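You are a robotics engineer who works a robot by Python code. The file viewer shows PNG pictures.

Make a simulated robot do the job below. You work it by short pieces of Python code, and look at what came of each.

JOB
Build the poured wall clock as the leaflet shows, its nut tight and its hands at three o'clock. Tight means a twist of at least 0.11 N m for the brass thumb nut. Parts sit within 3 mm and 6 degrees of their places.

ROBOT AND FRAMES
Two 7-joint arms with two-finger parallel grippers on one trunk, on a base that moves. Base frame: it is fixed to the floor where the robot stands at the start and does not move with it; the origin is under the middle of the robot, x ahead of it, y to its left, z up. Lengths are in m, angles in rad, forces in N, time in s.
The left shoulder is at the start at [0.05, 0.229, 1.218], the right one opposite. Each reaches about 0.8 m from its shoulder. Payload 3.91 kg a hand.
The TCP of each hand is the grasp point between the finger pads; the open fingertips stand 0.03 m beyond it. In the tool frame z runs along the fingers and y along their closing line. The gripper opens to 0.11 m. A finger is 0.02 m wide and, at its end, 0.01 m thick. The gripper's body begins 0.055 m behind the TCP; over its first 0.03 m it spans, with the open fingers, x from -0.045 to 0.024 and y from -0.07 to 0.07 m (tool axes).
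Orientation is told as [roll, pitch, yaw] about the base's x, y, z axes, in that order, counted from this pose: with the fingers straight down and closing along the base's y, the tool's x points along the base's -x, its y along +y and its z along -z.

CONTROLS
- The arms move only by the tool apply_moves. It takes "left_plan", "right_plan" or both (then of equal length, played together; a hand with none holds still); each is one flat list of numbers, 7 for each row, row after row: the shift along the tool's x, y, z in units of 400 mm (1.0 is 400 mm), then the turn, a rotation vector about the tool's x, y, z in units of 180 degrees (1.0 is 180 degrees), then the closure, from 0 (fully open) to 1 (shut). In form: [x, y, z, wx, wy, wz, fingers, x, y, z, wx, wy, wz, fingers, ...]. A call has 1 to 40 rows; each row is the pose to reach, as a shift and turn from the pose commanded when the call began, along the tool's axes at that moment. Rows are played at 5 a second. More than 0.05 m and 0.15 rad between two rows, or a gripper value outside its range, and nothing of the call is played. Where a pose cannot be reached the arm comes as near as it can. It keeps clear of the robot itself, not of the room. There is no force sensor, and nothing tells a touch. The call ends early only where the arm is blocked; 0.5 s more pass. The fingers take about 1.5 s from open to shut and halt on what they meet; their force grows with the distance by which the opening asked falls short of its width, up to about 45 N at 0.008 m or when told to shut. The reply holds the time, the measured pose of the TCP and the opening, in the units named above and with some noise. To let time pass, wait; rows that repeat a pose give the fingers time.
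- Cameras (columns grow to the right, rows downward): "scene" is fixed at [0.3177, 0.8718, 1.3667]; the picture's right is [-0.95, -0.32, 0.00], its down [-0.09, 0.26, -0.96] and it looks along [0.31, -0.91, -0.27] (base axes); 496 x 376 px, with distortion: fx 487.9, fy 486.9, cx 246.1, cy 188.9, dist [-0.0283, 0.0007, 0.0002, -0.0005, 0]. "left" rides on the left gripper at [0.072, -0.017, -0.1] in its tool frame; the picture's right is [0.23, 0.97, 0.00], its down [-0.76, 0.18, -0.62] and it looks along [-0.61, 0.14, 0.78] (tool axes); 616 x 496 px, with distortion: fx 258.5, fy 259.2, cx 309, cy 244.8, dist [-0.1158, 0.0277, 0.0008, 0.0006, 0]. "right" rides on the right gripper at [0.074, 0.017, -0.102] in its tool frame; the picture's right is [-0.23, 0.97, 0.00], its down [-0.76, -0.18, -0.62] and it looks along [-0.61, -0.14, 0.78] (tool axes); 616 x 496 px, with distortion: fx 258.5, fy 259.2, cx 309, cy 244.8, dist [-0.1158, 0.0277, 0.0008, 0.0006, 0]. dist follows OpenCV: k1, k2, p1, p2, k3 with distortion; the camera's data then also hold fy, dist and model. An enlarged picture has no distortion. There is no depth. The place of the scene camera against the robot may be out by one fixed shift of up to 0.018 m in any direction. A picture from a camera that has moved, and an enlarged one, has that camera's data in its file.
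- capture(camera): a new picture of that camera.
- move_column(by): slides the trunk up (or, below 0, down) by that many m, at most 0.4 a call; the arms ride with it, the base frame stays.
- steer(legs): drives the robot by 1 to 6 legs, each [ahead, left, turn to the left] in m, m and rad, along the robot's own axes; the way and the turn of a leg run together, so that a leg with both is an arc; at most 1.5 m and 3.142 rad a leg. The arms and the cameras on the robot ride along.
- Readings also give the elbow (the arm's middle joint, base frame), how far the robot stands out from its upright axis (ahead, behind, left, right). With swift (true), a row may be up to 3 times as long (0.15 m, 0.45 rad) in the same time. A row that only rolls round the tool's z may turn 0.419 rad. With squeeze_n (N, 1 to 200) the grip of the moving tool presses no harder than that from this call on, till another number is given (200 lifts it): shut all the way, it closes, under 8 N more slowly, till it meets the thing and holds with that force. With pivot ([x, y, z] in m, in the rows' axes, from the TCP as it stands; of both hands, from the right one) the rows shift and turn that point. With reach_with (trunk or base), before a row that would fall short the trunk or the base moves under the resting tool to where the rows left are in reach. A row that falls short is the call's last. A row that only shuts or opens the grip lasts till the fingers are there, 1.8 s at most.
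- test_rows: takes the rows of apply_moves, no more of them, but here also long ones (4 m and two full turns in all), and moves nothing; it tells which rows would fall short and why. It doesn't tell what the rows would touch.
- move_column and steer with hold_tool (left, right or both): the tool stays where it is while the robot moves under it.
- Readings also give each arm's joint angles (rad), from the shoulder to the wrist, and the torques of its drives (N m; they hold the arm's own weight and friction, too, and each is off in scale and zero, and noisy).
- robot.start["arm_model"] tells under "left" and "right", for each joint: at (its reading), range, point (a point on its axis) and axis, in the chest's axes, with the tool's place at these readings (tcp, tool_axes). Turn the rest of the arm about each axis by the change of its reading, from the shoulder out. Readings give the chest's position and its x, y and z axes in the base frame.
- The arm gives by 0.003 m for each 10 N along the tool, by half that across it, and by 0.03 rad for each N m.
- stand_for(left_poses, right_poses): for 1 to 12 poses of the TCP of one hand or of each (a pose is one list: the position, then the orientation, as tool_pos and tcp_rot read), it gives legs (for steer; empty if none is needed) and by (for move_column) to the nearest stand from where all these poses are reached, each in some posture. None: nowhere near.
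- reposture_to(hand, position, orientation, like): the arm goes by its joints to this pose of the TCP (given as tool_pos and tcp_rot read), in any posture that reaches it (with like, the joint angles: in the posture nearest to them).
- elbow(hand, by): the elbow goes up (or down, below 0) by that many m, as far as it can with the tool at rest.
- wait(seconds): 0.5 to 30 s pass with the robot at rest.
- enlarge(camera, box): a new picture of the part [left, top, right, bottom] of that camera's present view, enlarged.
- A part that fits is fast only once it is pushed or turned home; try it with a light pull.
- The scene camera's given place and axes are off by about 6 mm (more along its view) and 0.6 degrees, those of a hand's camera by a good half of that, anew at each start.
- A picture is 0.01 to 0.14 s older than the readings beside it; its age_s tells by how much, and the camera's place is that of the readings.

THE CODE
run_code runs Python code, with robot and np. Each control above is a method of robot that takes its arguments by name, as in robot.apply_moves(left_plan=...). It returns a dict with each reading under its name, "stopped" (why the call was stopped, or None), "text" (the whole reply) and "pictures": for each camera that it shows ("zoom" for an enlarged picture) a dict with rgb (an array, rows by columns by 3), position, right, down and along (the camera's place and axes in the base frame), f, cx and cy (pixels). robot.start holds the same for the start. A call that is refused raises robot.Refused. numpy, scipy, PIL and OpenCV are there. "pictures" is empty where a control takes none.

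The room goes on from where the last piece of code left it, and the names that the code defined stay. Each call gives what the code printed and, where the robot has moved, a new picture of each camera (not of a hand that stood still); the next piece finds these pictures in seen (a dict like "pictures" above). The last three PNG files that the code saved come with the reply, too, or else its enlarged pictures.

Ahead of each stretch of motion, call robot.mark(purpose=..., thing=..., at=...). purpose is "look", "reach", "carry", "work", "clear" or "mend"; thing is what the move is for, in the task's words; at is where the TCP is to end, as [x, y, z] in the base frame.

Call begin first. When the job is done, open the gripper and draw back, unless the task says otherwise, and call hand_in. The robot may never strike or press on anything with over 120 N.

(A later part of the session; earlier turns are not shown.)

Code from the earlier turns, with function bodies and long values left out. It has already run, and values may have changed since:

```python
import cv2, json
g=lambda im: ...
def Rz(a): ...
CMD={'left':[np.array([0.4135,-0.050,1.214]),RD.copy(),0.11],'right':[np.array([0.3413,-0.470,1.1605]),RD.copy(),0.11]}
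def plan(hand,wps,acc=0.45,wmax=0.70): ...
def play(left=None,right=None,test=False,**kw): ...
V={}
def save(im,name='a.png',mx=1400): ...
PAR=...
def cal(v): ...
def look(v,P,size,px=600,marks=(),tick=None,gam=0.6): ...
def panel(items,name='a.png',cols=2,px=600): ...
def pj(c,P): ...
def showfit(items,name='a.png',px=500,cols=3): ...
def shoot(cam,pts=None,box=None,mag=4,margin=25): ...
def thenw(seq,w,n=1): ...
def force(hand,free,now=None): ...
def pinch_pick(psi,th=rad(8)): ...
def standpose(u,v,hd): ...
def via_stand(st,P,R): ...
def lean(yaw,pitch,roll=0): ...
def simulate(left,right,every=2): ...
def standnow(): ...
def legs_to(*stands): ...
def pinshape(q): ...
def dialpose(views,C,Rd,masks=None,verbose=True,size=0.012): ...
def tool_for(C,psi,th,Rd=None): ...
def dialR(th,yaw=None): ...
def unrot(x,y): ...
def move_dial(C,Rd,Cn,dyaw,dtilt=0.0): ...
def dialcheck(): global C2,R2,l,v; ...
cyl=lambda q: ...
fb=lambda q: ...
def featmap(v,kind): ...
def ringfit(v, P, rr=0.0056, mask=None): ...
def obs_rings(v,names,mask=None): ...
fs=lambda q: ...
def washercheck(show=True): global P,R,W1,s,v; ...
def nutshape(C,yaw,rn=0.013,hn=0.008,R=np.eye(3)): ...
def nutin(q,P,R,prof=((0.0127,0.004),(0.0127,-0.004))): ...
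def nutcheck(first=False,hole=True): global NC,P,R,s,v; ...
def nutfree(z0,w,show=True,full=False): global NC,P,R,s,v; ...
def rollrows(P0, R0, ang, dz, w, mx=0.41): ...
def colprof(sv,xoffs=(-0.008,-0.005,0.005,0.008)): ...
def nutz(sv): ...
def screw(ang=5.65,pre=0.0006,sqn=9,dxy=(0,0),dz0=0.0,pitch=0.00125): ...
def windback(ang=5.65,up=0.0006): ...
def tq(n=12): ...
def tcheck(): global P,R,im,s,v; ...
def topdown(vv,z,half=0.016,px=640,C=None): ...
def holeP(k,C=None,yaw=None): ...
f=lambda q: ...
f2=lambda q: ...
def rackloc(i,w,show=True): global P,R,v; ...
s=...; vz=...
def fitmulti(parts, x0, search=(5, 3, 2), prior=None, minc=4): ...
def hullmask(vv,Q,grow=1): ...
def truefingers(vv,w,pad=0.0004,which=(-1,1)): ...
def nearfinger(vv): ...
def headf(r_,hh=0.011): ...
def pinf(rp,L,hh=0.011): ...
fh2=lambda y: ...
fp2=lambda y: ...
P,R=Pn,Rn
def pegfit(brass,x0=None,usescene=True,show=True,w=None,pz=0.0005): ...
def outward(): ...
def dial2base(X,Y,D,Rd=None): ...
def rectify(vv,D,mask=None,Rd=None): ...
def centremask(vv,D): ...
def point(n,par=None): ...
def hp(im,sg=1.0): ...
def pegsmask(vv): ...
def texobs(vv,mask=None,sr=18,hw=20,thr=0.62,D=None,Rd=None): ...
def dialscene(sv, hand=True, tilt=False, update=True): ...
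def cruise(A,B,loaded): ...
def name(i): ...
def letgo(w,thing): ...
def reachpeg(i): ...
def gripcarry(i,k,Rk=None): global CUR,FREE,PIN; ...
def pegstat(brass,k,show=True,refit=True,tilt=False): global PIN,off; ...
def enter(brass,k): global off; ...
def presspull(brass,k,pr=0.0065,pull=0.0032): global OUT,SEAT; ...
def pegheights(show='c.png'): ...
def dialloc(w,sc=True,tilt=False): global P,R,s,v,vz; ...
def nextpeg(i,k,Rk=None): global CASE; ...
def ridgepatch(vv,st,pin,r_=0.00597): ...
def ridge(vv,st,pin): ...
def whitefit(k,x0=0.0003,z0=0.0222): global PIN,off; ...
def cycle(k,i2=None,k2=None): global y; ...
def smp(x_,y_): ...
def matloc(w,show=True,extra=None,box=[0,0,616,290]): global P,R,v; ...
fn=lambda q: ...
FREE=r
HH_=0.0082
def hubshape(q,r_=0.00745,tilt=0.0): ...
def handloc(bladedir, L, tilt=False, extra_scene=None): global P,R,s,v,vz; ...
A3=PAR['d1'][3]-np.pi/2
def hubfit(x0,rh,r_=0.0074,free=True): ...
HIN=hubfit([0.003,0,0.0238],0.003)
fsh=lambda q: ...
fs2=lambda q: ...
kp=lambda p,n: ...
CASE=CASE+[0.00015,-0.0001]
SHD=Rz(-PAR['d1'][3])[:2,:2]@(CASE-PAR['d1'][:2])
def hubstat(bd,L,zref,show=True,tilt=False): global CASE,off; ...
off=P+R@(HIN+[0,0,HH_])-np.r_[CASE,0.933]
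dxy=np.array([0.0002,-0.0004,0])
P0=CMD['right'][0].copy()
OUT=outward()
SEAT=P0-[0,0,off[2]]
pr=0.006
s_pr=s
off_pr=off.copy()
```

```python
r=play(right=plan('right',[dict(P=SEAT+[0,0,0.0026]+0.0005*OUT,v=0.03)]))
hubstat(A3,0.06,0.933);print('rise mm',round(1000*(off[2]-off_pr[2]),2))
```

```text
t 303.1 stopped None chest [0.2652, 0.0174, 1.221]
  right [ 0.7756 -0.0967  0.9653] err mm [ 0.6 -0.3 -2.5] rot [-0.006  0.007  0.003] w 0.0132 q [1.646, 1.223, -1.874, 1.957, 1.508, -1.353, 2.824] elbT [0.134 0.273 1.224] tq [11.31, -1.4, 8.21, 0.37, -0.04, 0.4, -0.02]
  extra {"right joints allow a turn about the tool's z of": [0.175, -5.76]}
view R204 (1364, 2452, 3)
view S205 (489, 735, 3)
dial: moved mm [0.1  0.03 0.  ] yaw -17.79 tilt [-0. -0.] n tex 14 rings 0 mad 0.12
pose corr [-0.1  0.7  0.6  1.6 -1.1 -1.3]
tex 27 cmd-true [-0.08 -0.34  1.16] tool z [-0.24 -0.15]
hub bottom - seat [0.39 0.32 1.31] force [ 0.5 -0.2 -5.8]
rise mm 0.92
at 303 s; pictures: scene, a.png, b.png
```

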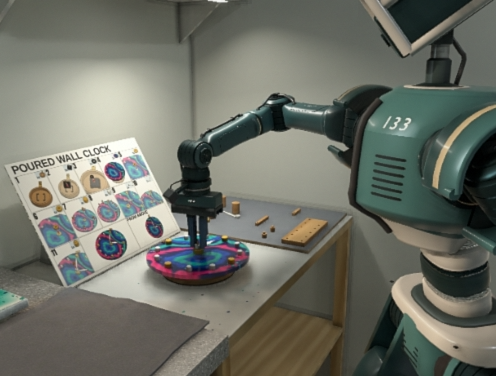

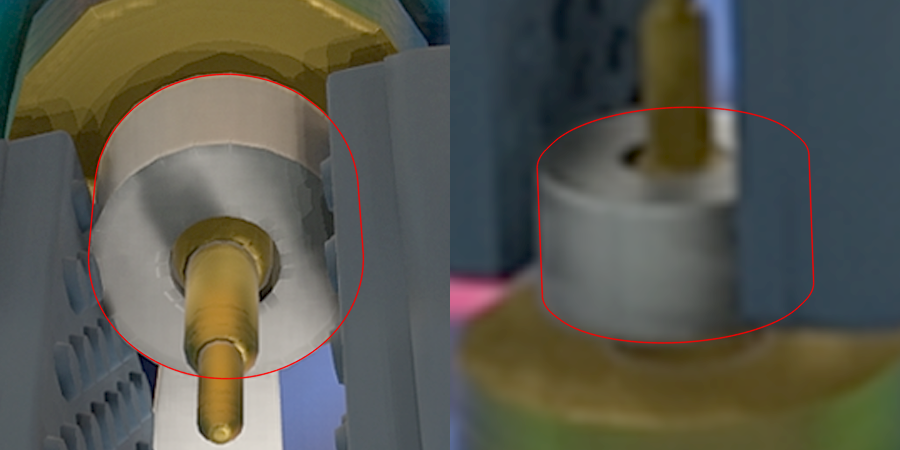

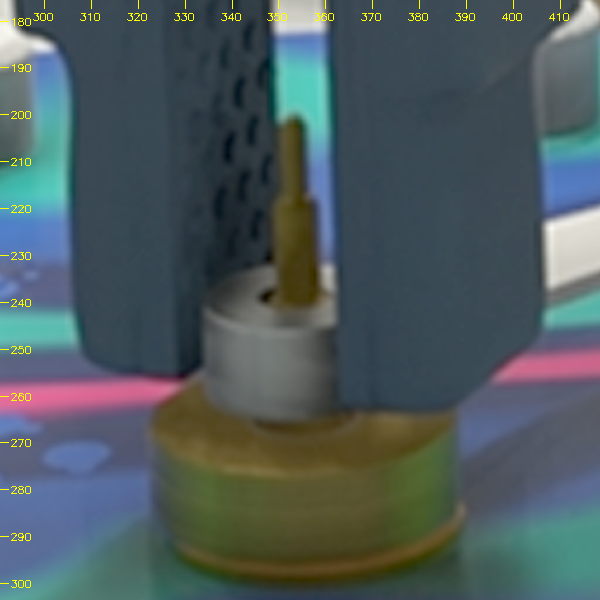

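```python
off_p1=off.copy();s_p1=s;vz_p1=vz
r=play(right=plan('right',[dict(P=SEAT+[0,0,0.0046]+0.0008*OUT,v=0.02)]))
hubstat(A3,0.06,0.933);print('rise mm',round(1000*(off[2]-off_pr[2]),2))
Cq=np.r_[CASE,0.94]
save(np.hstack([look(x_,Cq,0.045,500)[0] for x_ in (s_pr,s_p1,s)]),'c.png',1500)
```

```text
t 303.9 stopped None chest [0.2648, 0.0174, 1.2213]
  right [ 0.7759 -0.0956  0.9697] err mm [ 0.6  0.7 -0.1] rot [0.    0.003 0.   ] w 0.0132 q [1.649, 1.227, -1.868, 1.957, 1.515, -1.356, 2.82] elbT [0.131 0.274 1.225] tq [11.04, -0.78, 7.55, -0.21, -0.3, 0.41, -0.05]
  extra {"right joints allow a turn about the tool's z of": [0.175, -5.76]}
view R206 (1364, 2452, 3)
view S207 (489, 735, 3)
dial: moved mm [ 0.03 -0.01 -0.  ] yaw -17.78 tilt [-0.  0.] n tex 15 rings 0 mad 0.14
pose corr [-0.   0.2 -0.1  0.5 -1.2 -0.2]
tex 26 cmd-true [ 0.02 -0.04  0.24] tool z [-0.18  0.05]
hub bottom - seat [0.59 0.2  4.24] force [-0.8  1.1 -3.7]
rise mm 3.85
at 304 s; pictures: scene, a.png, b.png, c.png
```

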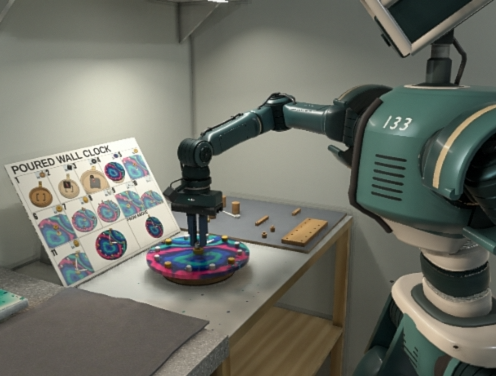

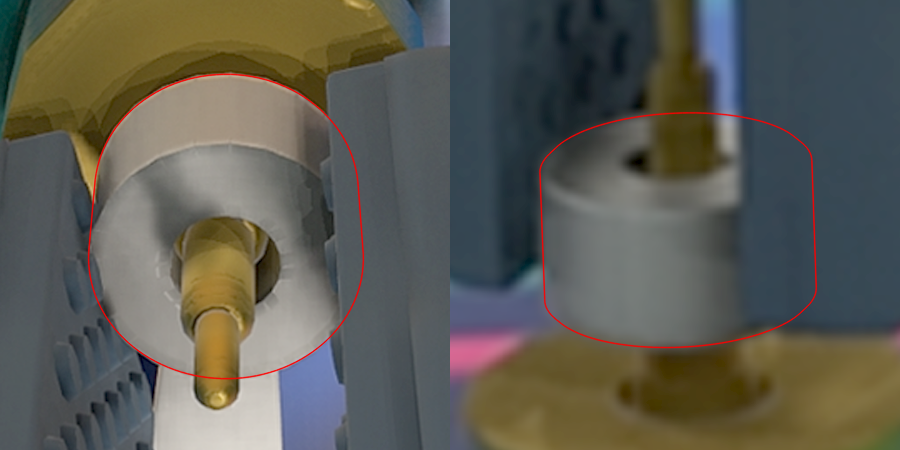

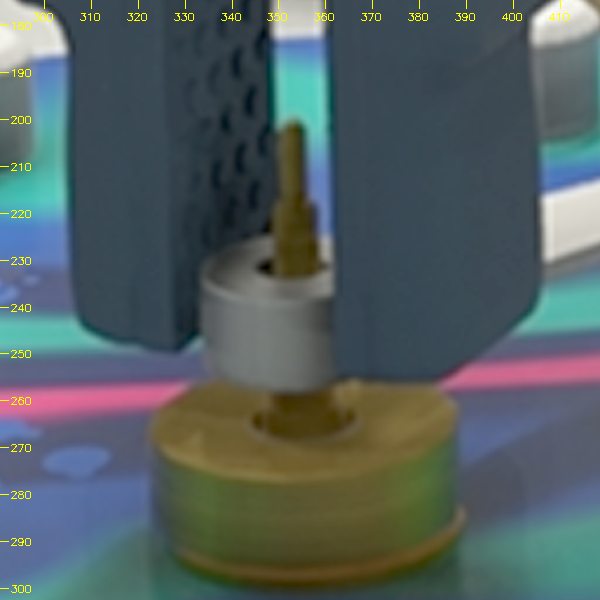

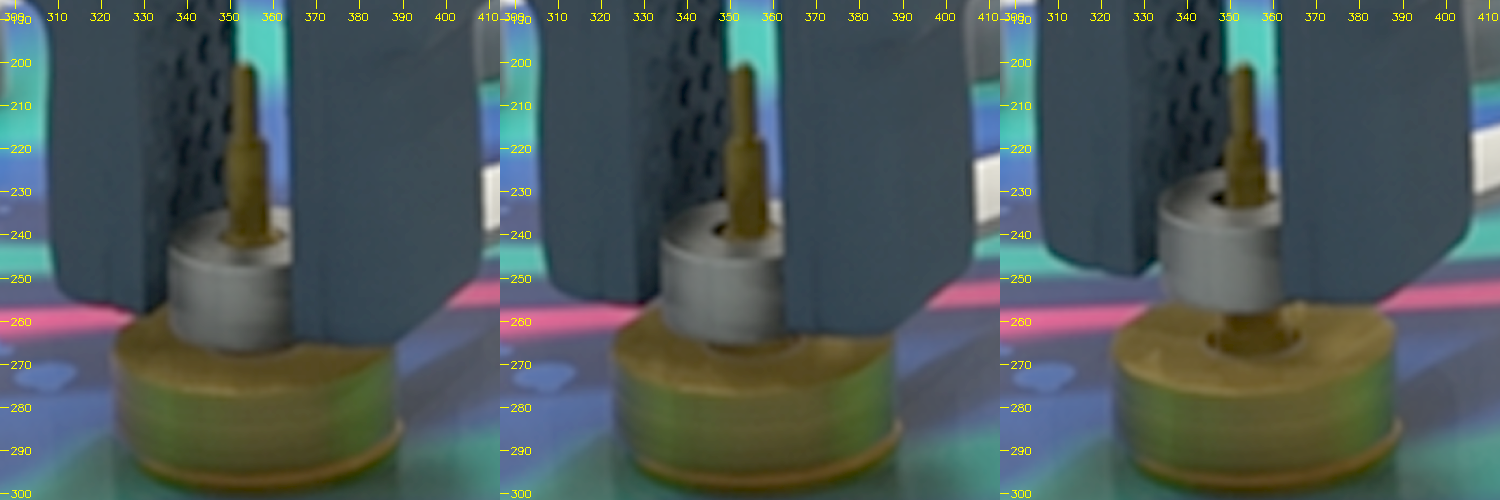

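```python
robot.mark(purpose='work',thing='hour hand',at=[float(x) for x in P-[0,0,off[2]]])
P0=CMD['right'][0].copy()
r=play(right=plan('right',[dict(P=P0+[-0.0004,-0.0001,0.0105-off[2]],v=0.03)]));hubstat(A3,0.06,0.933,show=False)
P0=CMD['right'][0].copy();dxy=np.array([0.00015-off[0],0.00005-off[1],0])
r=play(right=plan('right',[dict(P=P0+dxy-[0,0,0.001],v=0.02,r=0),dict(P=P0+dxy-[0,0,off[2]-0.0028],v=0.02)]));hubstat(A3,0.06,0.933,show=False);FREE=r
for k in range(2):
    r=play(right=plan('right',[dict(P=CMD['right'][0]-[0,0,0.0012],v=0.01)]));hubstat(A3,0.06,0.933,show=k==1)
```

```text
t 304.6 stopped None chest [0.2649, 0.0176, 1.2213]
  right [ 0.7745 -0.0949  0.9766] err mm [-0.4  1.5  0.5] rot [ 0.003 -0.     0.002] w 0.0132 q [1.662, 1.234, -1.857, 1.969, 1.52, -1.37, 2.824] elbT [0.13  0.273 1.23 ] tq [9.76, -0.44, 6.33, 0.45, -0.09, -0.06, 0.01]
  extra {"right joints allow a turn about the tool's z of": [0.175, -5.76]}
view R208 (1364, 2452, 3)
view S209 (489, 735, 3)
dial: moved mm [-0.02  0.   -0.  ] yaw -17.80 tilt [-0. -0.] n tex 15 rings 0 mad 0.11
pose corr [-0.1 -0.6 -0.2 -0.3  0.7 -0.8]
tex 26 cmd-true [ 0.62 -0.27 -0.45] tool z [0.   0.19]
hub bottom - seat [-0.29  0.41 11.2 ] force [ 2.1  2.5 -2. ]
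t 305.5 stopped None chest [0.2648, 0.0176, 1.2213]
  right [ 0.7749 -0.0963  0.9684] err mm [-0.4  0.5  0.7] rot [0.002 0.002 0.002] w 0.0132 q [1.642, 1.23, -1.864, 1.958, 1.51, -1.353, 2.82] elbT [0.131 0.275 1.223] tq [9.3, -0.86, 6.23, 0.14, -0.23, 0.13, 0.01]
  extra {"right joints allow a turn about the tool's z of": [0.175, -5.76]}
view R210 (1364, 2452, 3)
view S211 (489, 735, 3)
dial: moved mm [ 0.02 -0.01 -0.  ] yaw -17.79 tilt [-0. -0.] n tex 15 rings 0 mad 0.09
pose corr [-0.1  0.1  0.1 -0.1 -0.9 -1. ]
tex 27 cmd-true [ 0.26  0.17 -0.71] tool z [-0.06  0.1 ]
hub bottom - seat [ 0.46 -0.43  3.05] force [ 0.7  1.3 -0.2]
t 306.0 stopped None chest [0.2643, 0.0172, 1.2205]
  right [ 0.7746 -0.0957  0.966 ] err mm [-0.7  1.1 -0.5] rot [0.001 0.003 0.001] w 0.0132 q [1.639, 1.227, -1.864, 1.953, 1.51, -1.349, 2.819] elbT [0.133 0.274 1.222] tq [9.31, -1.04, 6.23, -0.2, -0.49, 0.3, 0.03]
  extra {"right joints allow a turn about the tool's z of": [0.175, -5.76]}
view R212 (1364, 2452, 3)
view S213 (489, 735, 3)
dial: moved mm [ 0.04 -0.01  0.  ] yaw -17.78 tilt [-0.  0.] n tex 14 rings 0 mad 0.10
pose corr [ 0.2 -0.6  0.5 -0.3 -0.6 -0.2]
tex 27 cmd-true [-0.04 -0.06 -0.41] tool z [-0.15  0.07]
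hub bottom - seat [ 0.66 -0.21  1.55] force [-1.4 -0.7  1.2]
t 306.7 stopped None chest [0.2643, 0.0172, 1.2205]
  right [ 0.7751 -0.0963  0.9658] err mm [-0.2  0.5  0.5] rot [-0.001  0.001  0.001] w 0.0132 q [1.637, 1.227, -1.866, 1.957, 1.506, -1.347, 2.822] elbT [0.127 0.275 1.221] tq [9.32, -0.84, 6.2, 0.16, -0.31, 0.08, 0.07]
  extra {"right joints allow a turn about the tool's z of": [0.175, -5.76]}
view R214 (1364, 2452, 3)
view S215 (489, 735, 3)
dial: moved mm [ 0.02  0.   -0.  ] yaw -17.80 tilt [-0. -0.] n tex 14 rings 0 mad 0.10
pose corr [ 0.1  0.   0.5  0.6 -0.6 -1. ]
tex 27 cmd-true [ 0.49 -0.04 -0.6 ] tool z [-0.08  0.04]
hub bottom - seat [ 0.16 -0.25  0.54] force [ 0.2  0.  -0. ]
at 307 s; pictures: scene, right, a.png, b.png
```

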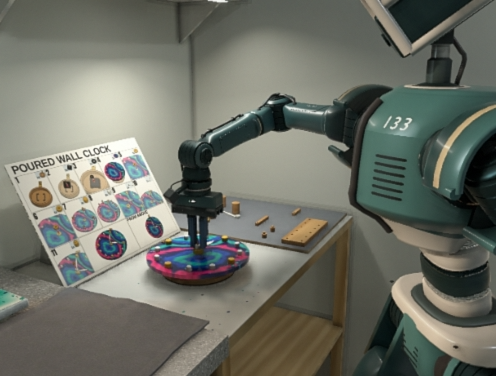

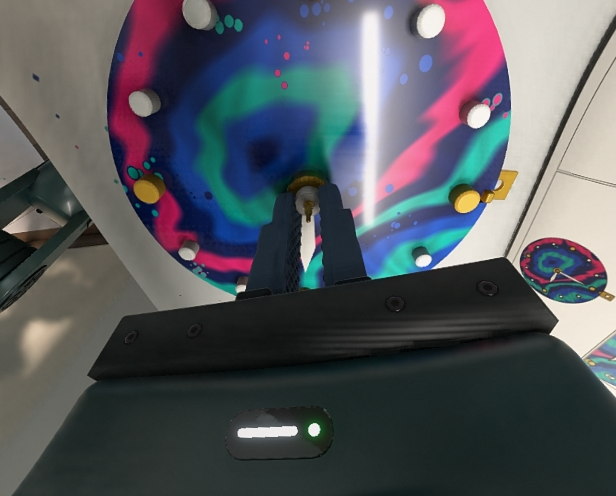

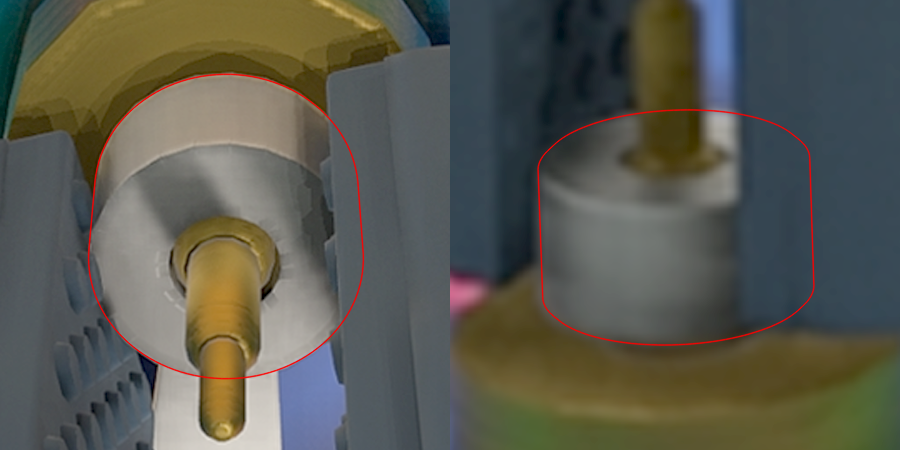

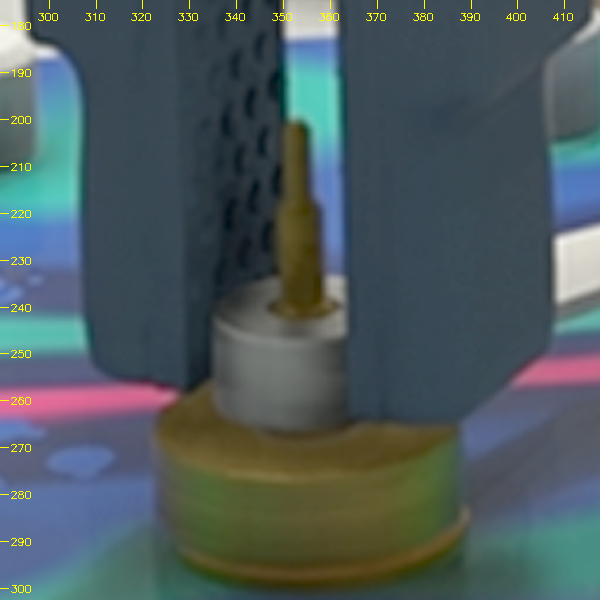

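```python
def sideview(sv,z0=0.922,z1=0.962,half=0.011,res=0.00004):
    c=cal(sv);d_=np.r_[CASE,0.94]-c['position'];d_[2]=0;d_/=np.linalg.norm(d_);rt=np.array([d_[1],-d_[0],0])
    zs=np.arange(z1,z0,-res);xs=np.arange(-half,half,res);X,Z=np.meshgrid(xs,zs);Q=np.r_[CASE,0]+X[...,None]*rt+Z[...,None]*[0,0,1]
    uv=pj(c,Q.reshape(-1,3)).reshape(*X.shape,2).astype(np.float32);im=g(cv2.remap(sv['rgb'],uv[...,0],uv[...,1],cv2.INTER_CUBIC)).copy()
    for z in np.arange(np.ceil(z0*500)/500,z1,0.002):
        yy=int((z1-z)/res);cv2.line(im,(0,yy),(25,yy),(255,255,0),1);cv2.putText(im,'%.0f'%(z*1000),(27,yy+4),0,0.45,(255,255,0),1)
    return im
save(np.hstack([sideview(V[n]) for n in('S191','S203')]+[sideview(s)]),'a.png',1700)
c=cal(s);print('elev',np.degrees(np.arctan2(c['position'][2]-0.94,np.linalg.norm(c['position'][:2]-CASE))))
sl2=shoot('scene',box=[40,175,175,285],mag=6);save(g(cv2.resize(sl2['rgb'],None,fx=1.8,fy=1.8,interpolation=cv2.INTER_CUBIC)),'b.png',1500)
```

```text
elev 21.537756237173944
view S216 (672, 829, 3)
at 307 s; pictures: a.png, b.png
```

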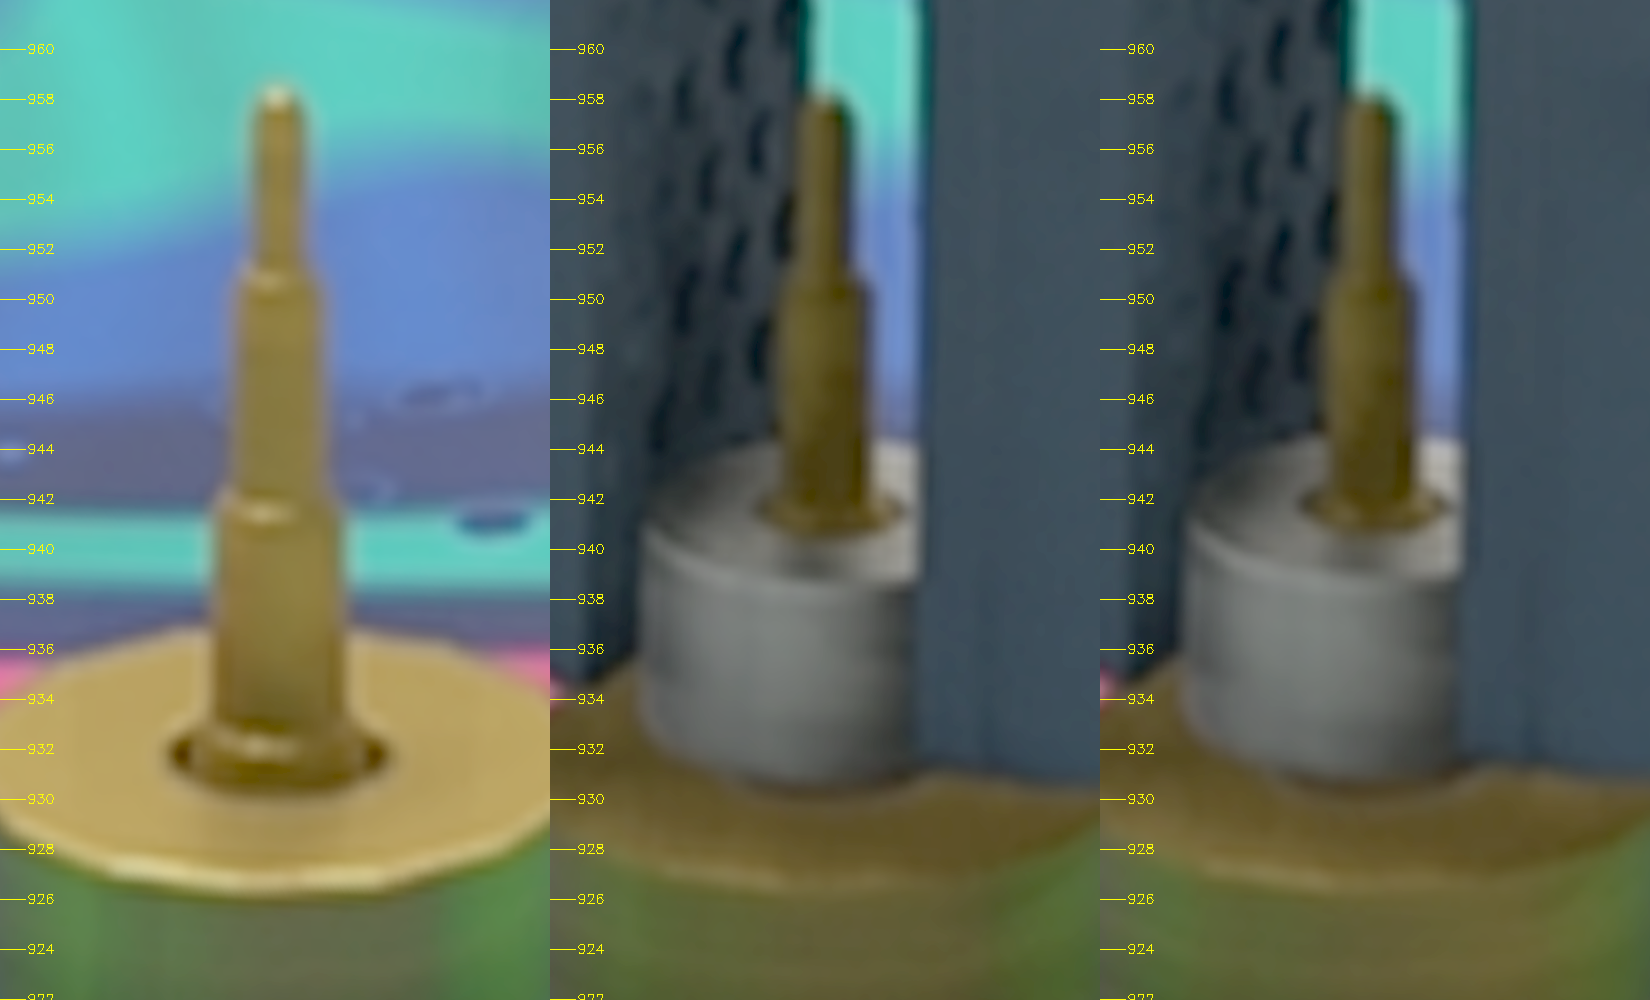

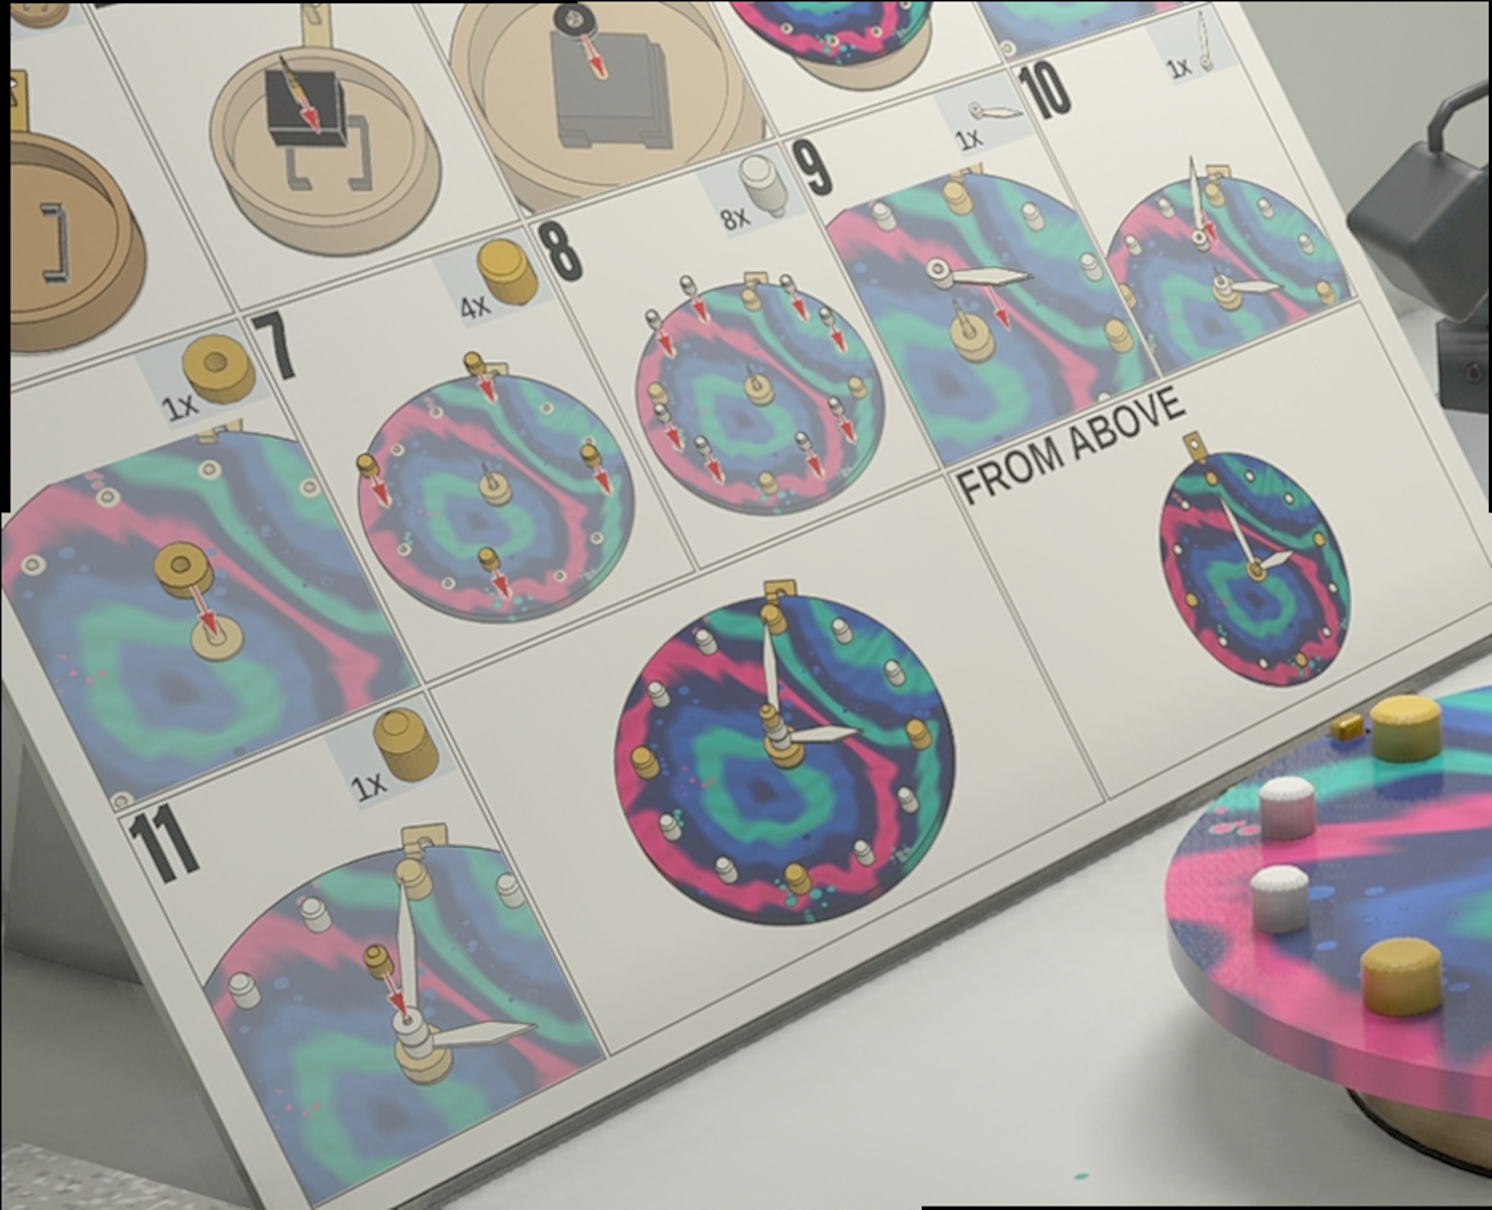

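```python
P0=CMD['right'][0].copy();OUT=outward();SEAT=P0+[0,0.0002,-0.0001];pr=0.011
r=play(right=plan('right',[dict(P=SEAT-[0,0,pr]-0.27*pr*OUT,v=0.015)]))
hubstat(A3,0.06,0.933,show=False);s_pr=s;off_pr=off.copy()
r=play(right=plan('right',[dict(P=SEAT+[0,0,0.0016],v=0.025)]))
hubstat(A3,0.06,0.933);print('rise mm',round(1000*(off[2]-off_pr[2]),2))
save(np.hstack([sideview(x_) for x_ in (s_pr,s)]),'c.png',1700)
```

```text
t 307.8 stopped None chest [0.2643, 0.0171, 1.2217]
  right [ 0.774  -0.0963  0.9662] err mm [ 1.6  0.8 12. ] rot [ 0.004 -0.01  -0.001] w 0.0132 q [1.63, 1.23, -1.862, 1.963, 1.489, -1.342, 2.833] elbT [0.129 0.272 1.223] tq [-0.14, -2.64, -0.25, 1.85, 0.96, 0.86, 0.06]
  extra {"right joints allow a turn about the tool's z of": [0.175, -5.76]}
view R217 (1364, 2452, 3)
view S218 (489, 735, 3)
dial: moved mm [-0.14  0.17  0.  ] yaw -17.84 tilt [-0. -0.] n tex 14 rings 0 mad 0.21
pose corr [ 0.1  0.3 -0.  -0.1  0.8 -0.4]
tex 27 cmd-true [ -1.82  -0.5  -11.52] tool z [0.6 0.1]
hub bottom - seat [ 0.07 -0.27  0.37] force [ 4.2 -5.4 24. ]
t 308.6 stopped None chest [0.2641, 0.0173, 1.2212]
  right [ 0.7745 -0.0963  0.9663] err mm [-0.8  0.3 -0.5] rot [-0.    -0.001  0.003] w 0.0132 q [1.632, 1.229, -1.857, 1.96, 1.501, -1.353, 2.824] elbT [0.129 0.272 1.223] tq [9.94, -0.4, 7.12, 0.27, 0.05, -0.24, -0.02]
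  extra {"right joints allow a turn about the tool's z of": [0.175, -5.76]}
view R219 (1364, 2452, 3)
view S220 (489, 735, 3)
dial: moved mm [ 0.1  -0.19 -0.  ] yaw -17.82 tilt [ 0. -0.] n tex 14 rings 0 mad 0.13
pose corr [ 0.2  0.1 -0.7 -0.5  0.2 -2.3]
tex 27 cmd-true [0.58 0.13 1.03] tool z [ 0.  -0.1]
hub bottom - seat [ 0.16 -0.28  0.41] force [ 1.1  1.6 -4.4]
rise mm 0.04
at 309 s; pictures: scene, a.png, b.png, c.png
```

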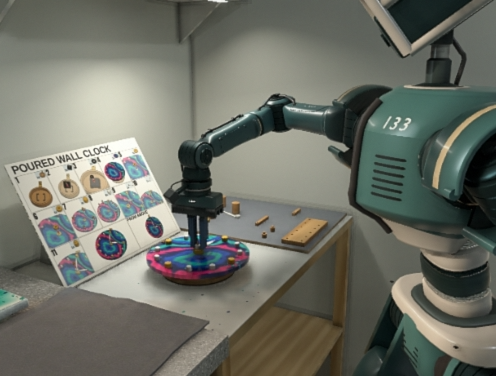

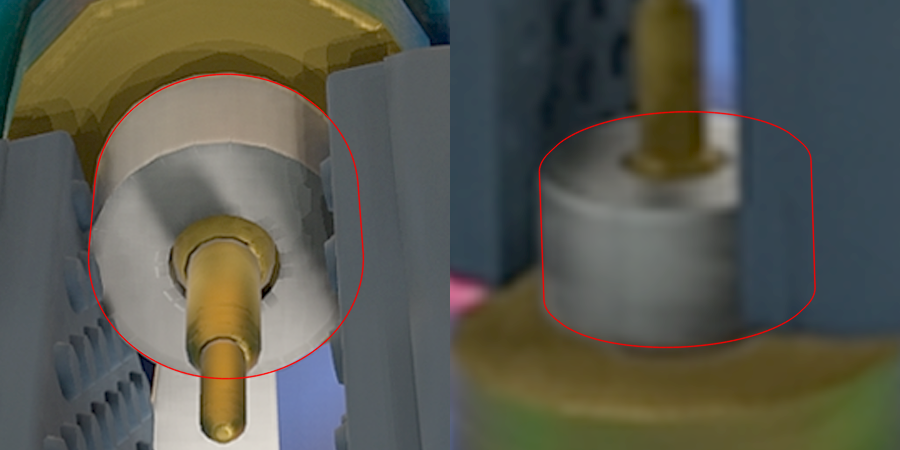

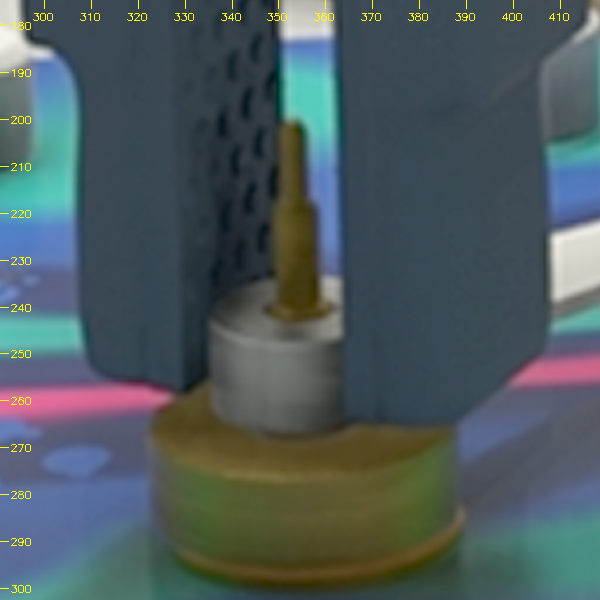

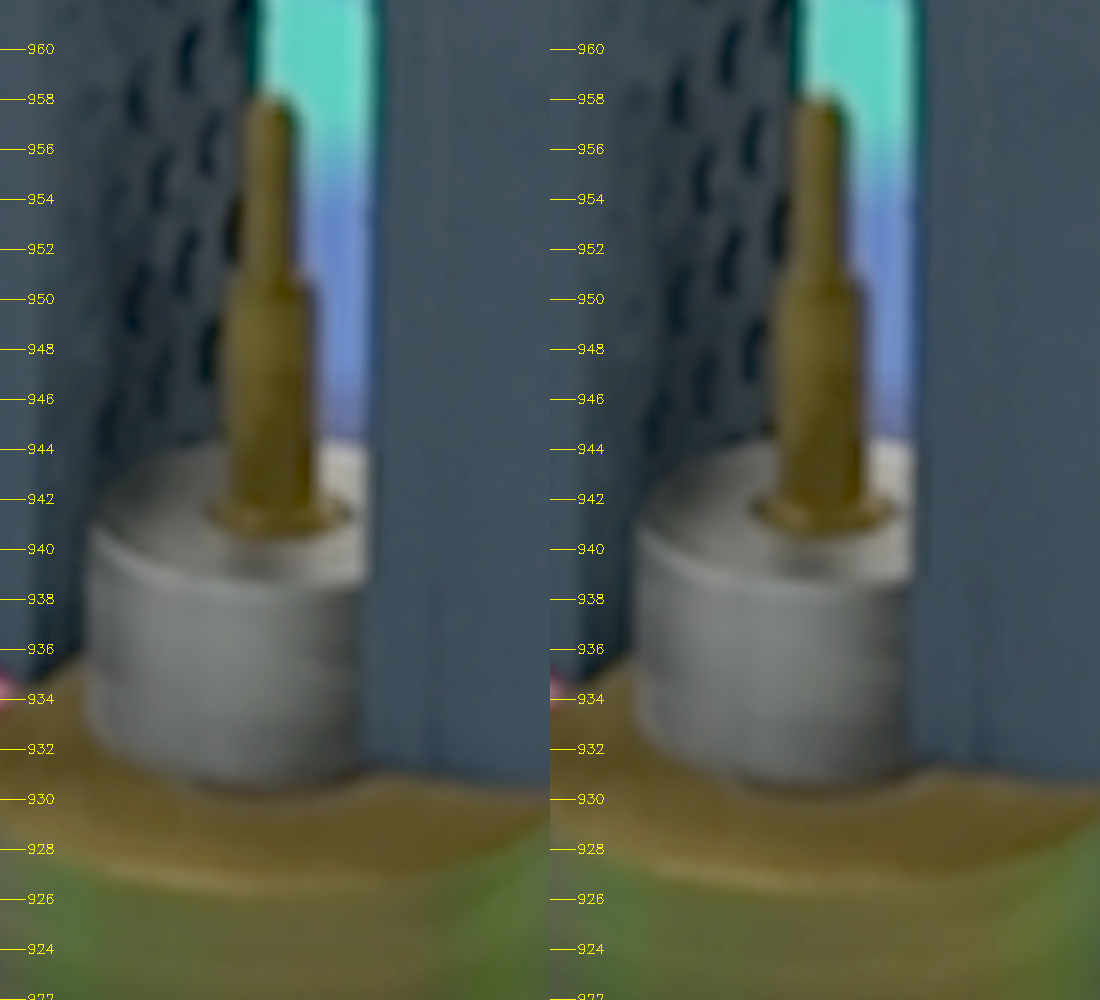

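```python
r=play(right=plan('right',[dict(P=SEAT+[0,0,0.0028],v=0.01)]))
hubstat(A3,0.06,0.933);print('rise mm',round(1000*(off[2]-off_pr[2]),2))
save(np.hstack([sideview(x_) for x_ in (s_pr,s)]),'c.png',1700)
```

```text
t 308.9 stopped None chest [0.264, 0.0172, 1.2214]
  right [ 0.7745 -0.0964  0.9663] err mm [-0.8  0.2 -1.7] rot [0.    0.001 0.003] w 0.0132 q [1.63, 1.229, -1.857, 1.958, 1.503, -1.353, 2.824] elbT [0.129 0.272 1.223] tq [11.47, 0.15, 7.65, 0.65, 0.09, -0.13, 0.02]
  extra {"right joints allow a turn about the tool's z of": [0.175, -5.76]}
view R221 (1364, 2452, 3)
view S222 (489, 735, 3)
dial: moved mm [-0.05 -0.13  0.  ] yaw -17.85 tilt [-0. -0.] n tex 14 rings 0 mad 0.07
pose corr [ 0.9  0.1  0.9  0.2 -1.1 -0.5]
tex 27 cmd-true [0.33 0.19 0.8 ] tool z [-0.06 -0.01]
hub bottom - seat [ 0.43 -0.16  1.84] force [ 2.3  2.4 -7.2]
rise mm 1.47
at 309 s; pictures: scene, a.png, b.png, c.png
```

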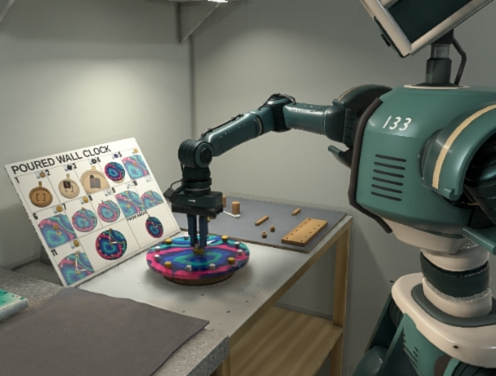

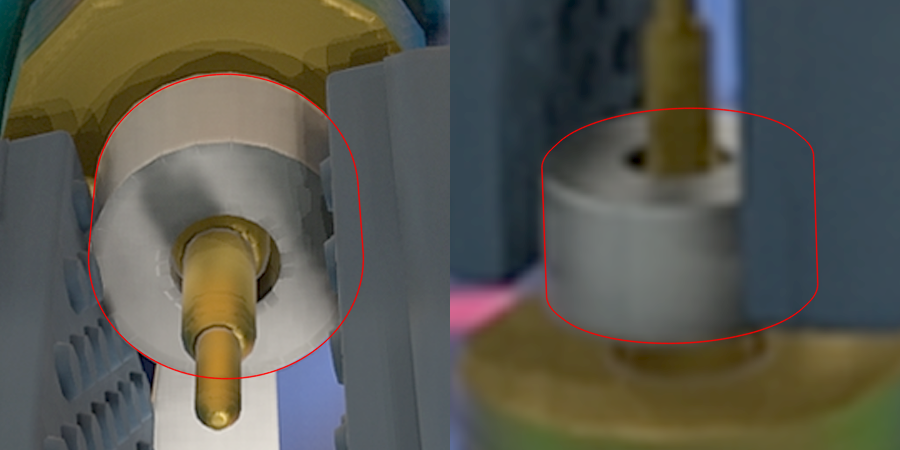

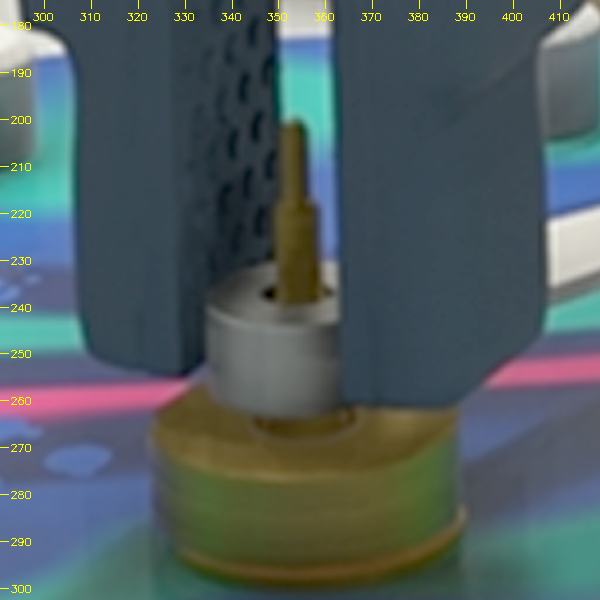

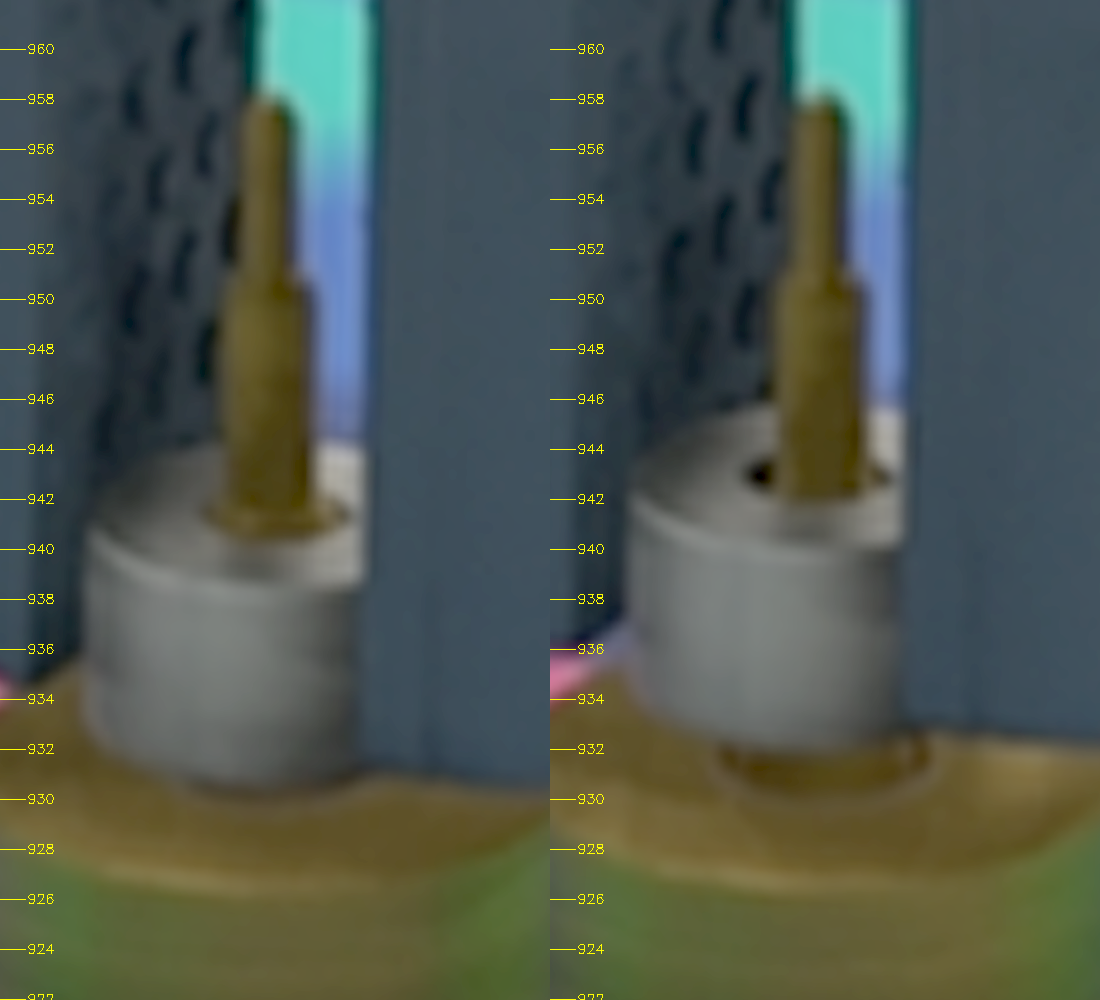

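```python
P0=CMD['right'][0].copy()
r=play(right=plan('right',[dict(P=P0+[-0.0002,0,0.0105-off[2]],v=0.035)]));hubstat(A3,0.06,0.933,show=False)
P0=CMD['right'][0].copy();dxy=np.array([0.00012-off[0],-0.00027-off[1],0])
r=play(right=plan('right',[dict(P=P0+dxy-[0,0,0.001],v=0.02,r=0),dict(P=P0+dxy-[0,0,off[2]-0.0045],v=0.02)]));hubstat(A3,0.06,0.933,show=False);FREE=r
P0=CMD['right'][0].copy();SEAT=P0+[0.00012-off[0],-0.00027-off[1],0.0004-off[2]];pr=0.007
r=play(right=plan('right',[dict(P=SEAT,v=0.02,r=0),dict(P=SEAT-[0,0,pr]-0.27*pr*OUT,v=0.015)]));hubstat(A3,0.06,0.933,show=False);s_pr=s;vz_pr=vz
robot.mark(purpose='clear',thing='hour hand',at=[float(x) for x in SEAT+[0,0,0.04]])
r=play(right=thenw(plan('right',[dict(P=SEAT,v=0.03)]),0.024))
hubstat(A3,0.06,0.933,show=False)
tipg=np.r_[CASE+0.0604*np.array([np.cos(A3),np.sin(A3)]),0.935]
panel([(vz_pr,tipg,0.025,[tipg]),(vz,tipg,0.025,[tipg]),(s_pr,tipg,0.025,[tipg]),(s,tipg,0.025,[tipg])],'b.png',px=450)
save(np.hstack([sideview(x_) for x_ in (s_pr,s)]),'c.png',1700)
```

```text
t 309.7 stopped None chest [0.2638, 0.0171, 1.2216]
  right [ 0.7748 -0.0968  0.9753] err mm [-0.3 -0.2 -1.3] rot [0.001 0.002 0.002] w 0.0132 q [1.646, 1.236, -1.841, 1.962, 1.52, -1.375, 2.817] elbT [0.129 0.273 1.224] tq [9.6, -1.04, 6.45, 0.22, -0.01, -0.03, -0.03]
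  extra {"right joints allow a turn about the tool's z of": [0.175, -5.76]}
view R223 (1364, 2452, 3)
view S224 (489, 735, 3)
dial: moved mm [-0.02  0.01  0.  ] yaw -17.85 tilt [-0. -0.] n tex 15 rings 0 mad 0.10
pose corr [ 0.5 -0.   0.3 -0.  -0.  -1.3]
tex 26 cmd-true [-0.61  0.37  0.87] tool z [-0.1   0.14]
hub bottom - seat [ 1.17 -0.26 10.44] force [ 0.4  0.1 -1.6]
t 310.4 stopped None chest [0.265, 0.017, 1.2196]
  right [ 0.7749 -0.0957  0.9709] err mm [0.8 0.9 0.2] rot [0.    0.002 0.   ] w 0.0131 q [1.691, 1.225, -1.908, 1.963, 1.524, -1.351, 2.827] elbT [0.131 0.275 1.227] tq [8.93, -2.07, 6.24, 1.04, 0.08, 0.45, 0.03]
  extra {"right joints allow a turn about the tool's z of": [0.175, -5.76]}
view R225 (1364, 2452, 3)
view S226 (489, 735, 3)
dial: moved mm [-0.02  0.07  0.  ] yaw -17.85 tilt [-0. -0.] n tex 15 rings 0 mad 0.13
pose corr [-0.2  0.1  0.   0.7 -0.7 -1. ]
tex 27 cmd-true [-0.39 -0.37 -0.37] tool z [-0.06  0.  ]
hub bottom - seat [-0.05  0.32  5.73] force [ 1.5 -3.1  1. ]
t 311.4 stopped None chest [0.2634, 0.017, 1.2204]
  right [ 0.7739 -0.0964  0.9655] err mm [1.5 1.1 7.2] rot [ 0.001 -0.006  0.   ] w 0.0131 q [1.676, 1.225, -1.909, 1.963, 1.504, -1.333, 2.829] elbT [0.13  0.274 1.226] tq [3.09, -1.31, 2.04, 1.52, 0.52, 0.54, 0.05]
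  extra {"right joints allow a turn about the tool's z of": [0.175, -5.76]}
view R227 (1364, 2452, 3)
view S228 (489, 735, 3)
dial: moved mm [-0.25  0.11  0.  ] yaw -17.88 tilt [-0. -0.] n tex 14 rings 0 mad 0.20
pose corr [ 0.6 -0.1 -0.4 -0.7  2.1 -0.7]
tex 27 cmd-true [-1.82 -0.79 -7.41] tool z [ 0.3  -0.01]
hub bottom - seat [ 0.15 -0.31  0.44] force [ 2.2  0.7 14.1]
t 312.6 stopped None chest [0.2646, 0.0162, 1.2188]
  right [ 0.7727 -0.0963  0.9654] err mm [-1.6  0.9  0.1] rot [-0.    -0.001  0.004] w 0.0238 q [1.674, 1.227, -1.906, 1.963, 1.511, -1.337, 2.824] elbT [0.132 0.275 1.226] tq [9.95, -0.49, 6.56, 0.56, -0.13, 0.03, 0.03]
  extra {"right joints allow a turn about the tool's z of": [0.175, -5.76]}
view R229 (1364, 2452, 3)
view S230 (489, 735, 3)
dial: moved mm [ 0.06 -0.08 -0.  ] yaw -17.85 tilt [-0. -0.] n tex 14 rings 0 mad 0.10
pose corr [ 0.3  0.3  0.1 -0.1  0.5 -0.3]
tex 27 cmd-true [ 0.38 -0.18  0.59] tool z [-0.02  0.05]
hub bottom - seat [-0.45 -0.46 -0.56] force [ 0.   3.9 -3.2]
at 313 s; pictures: scene, right, b.png, c.png
```

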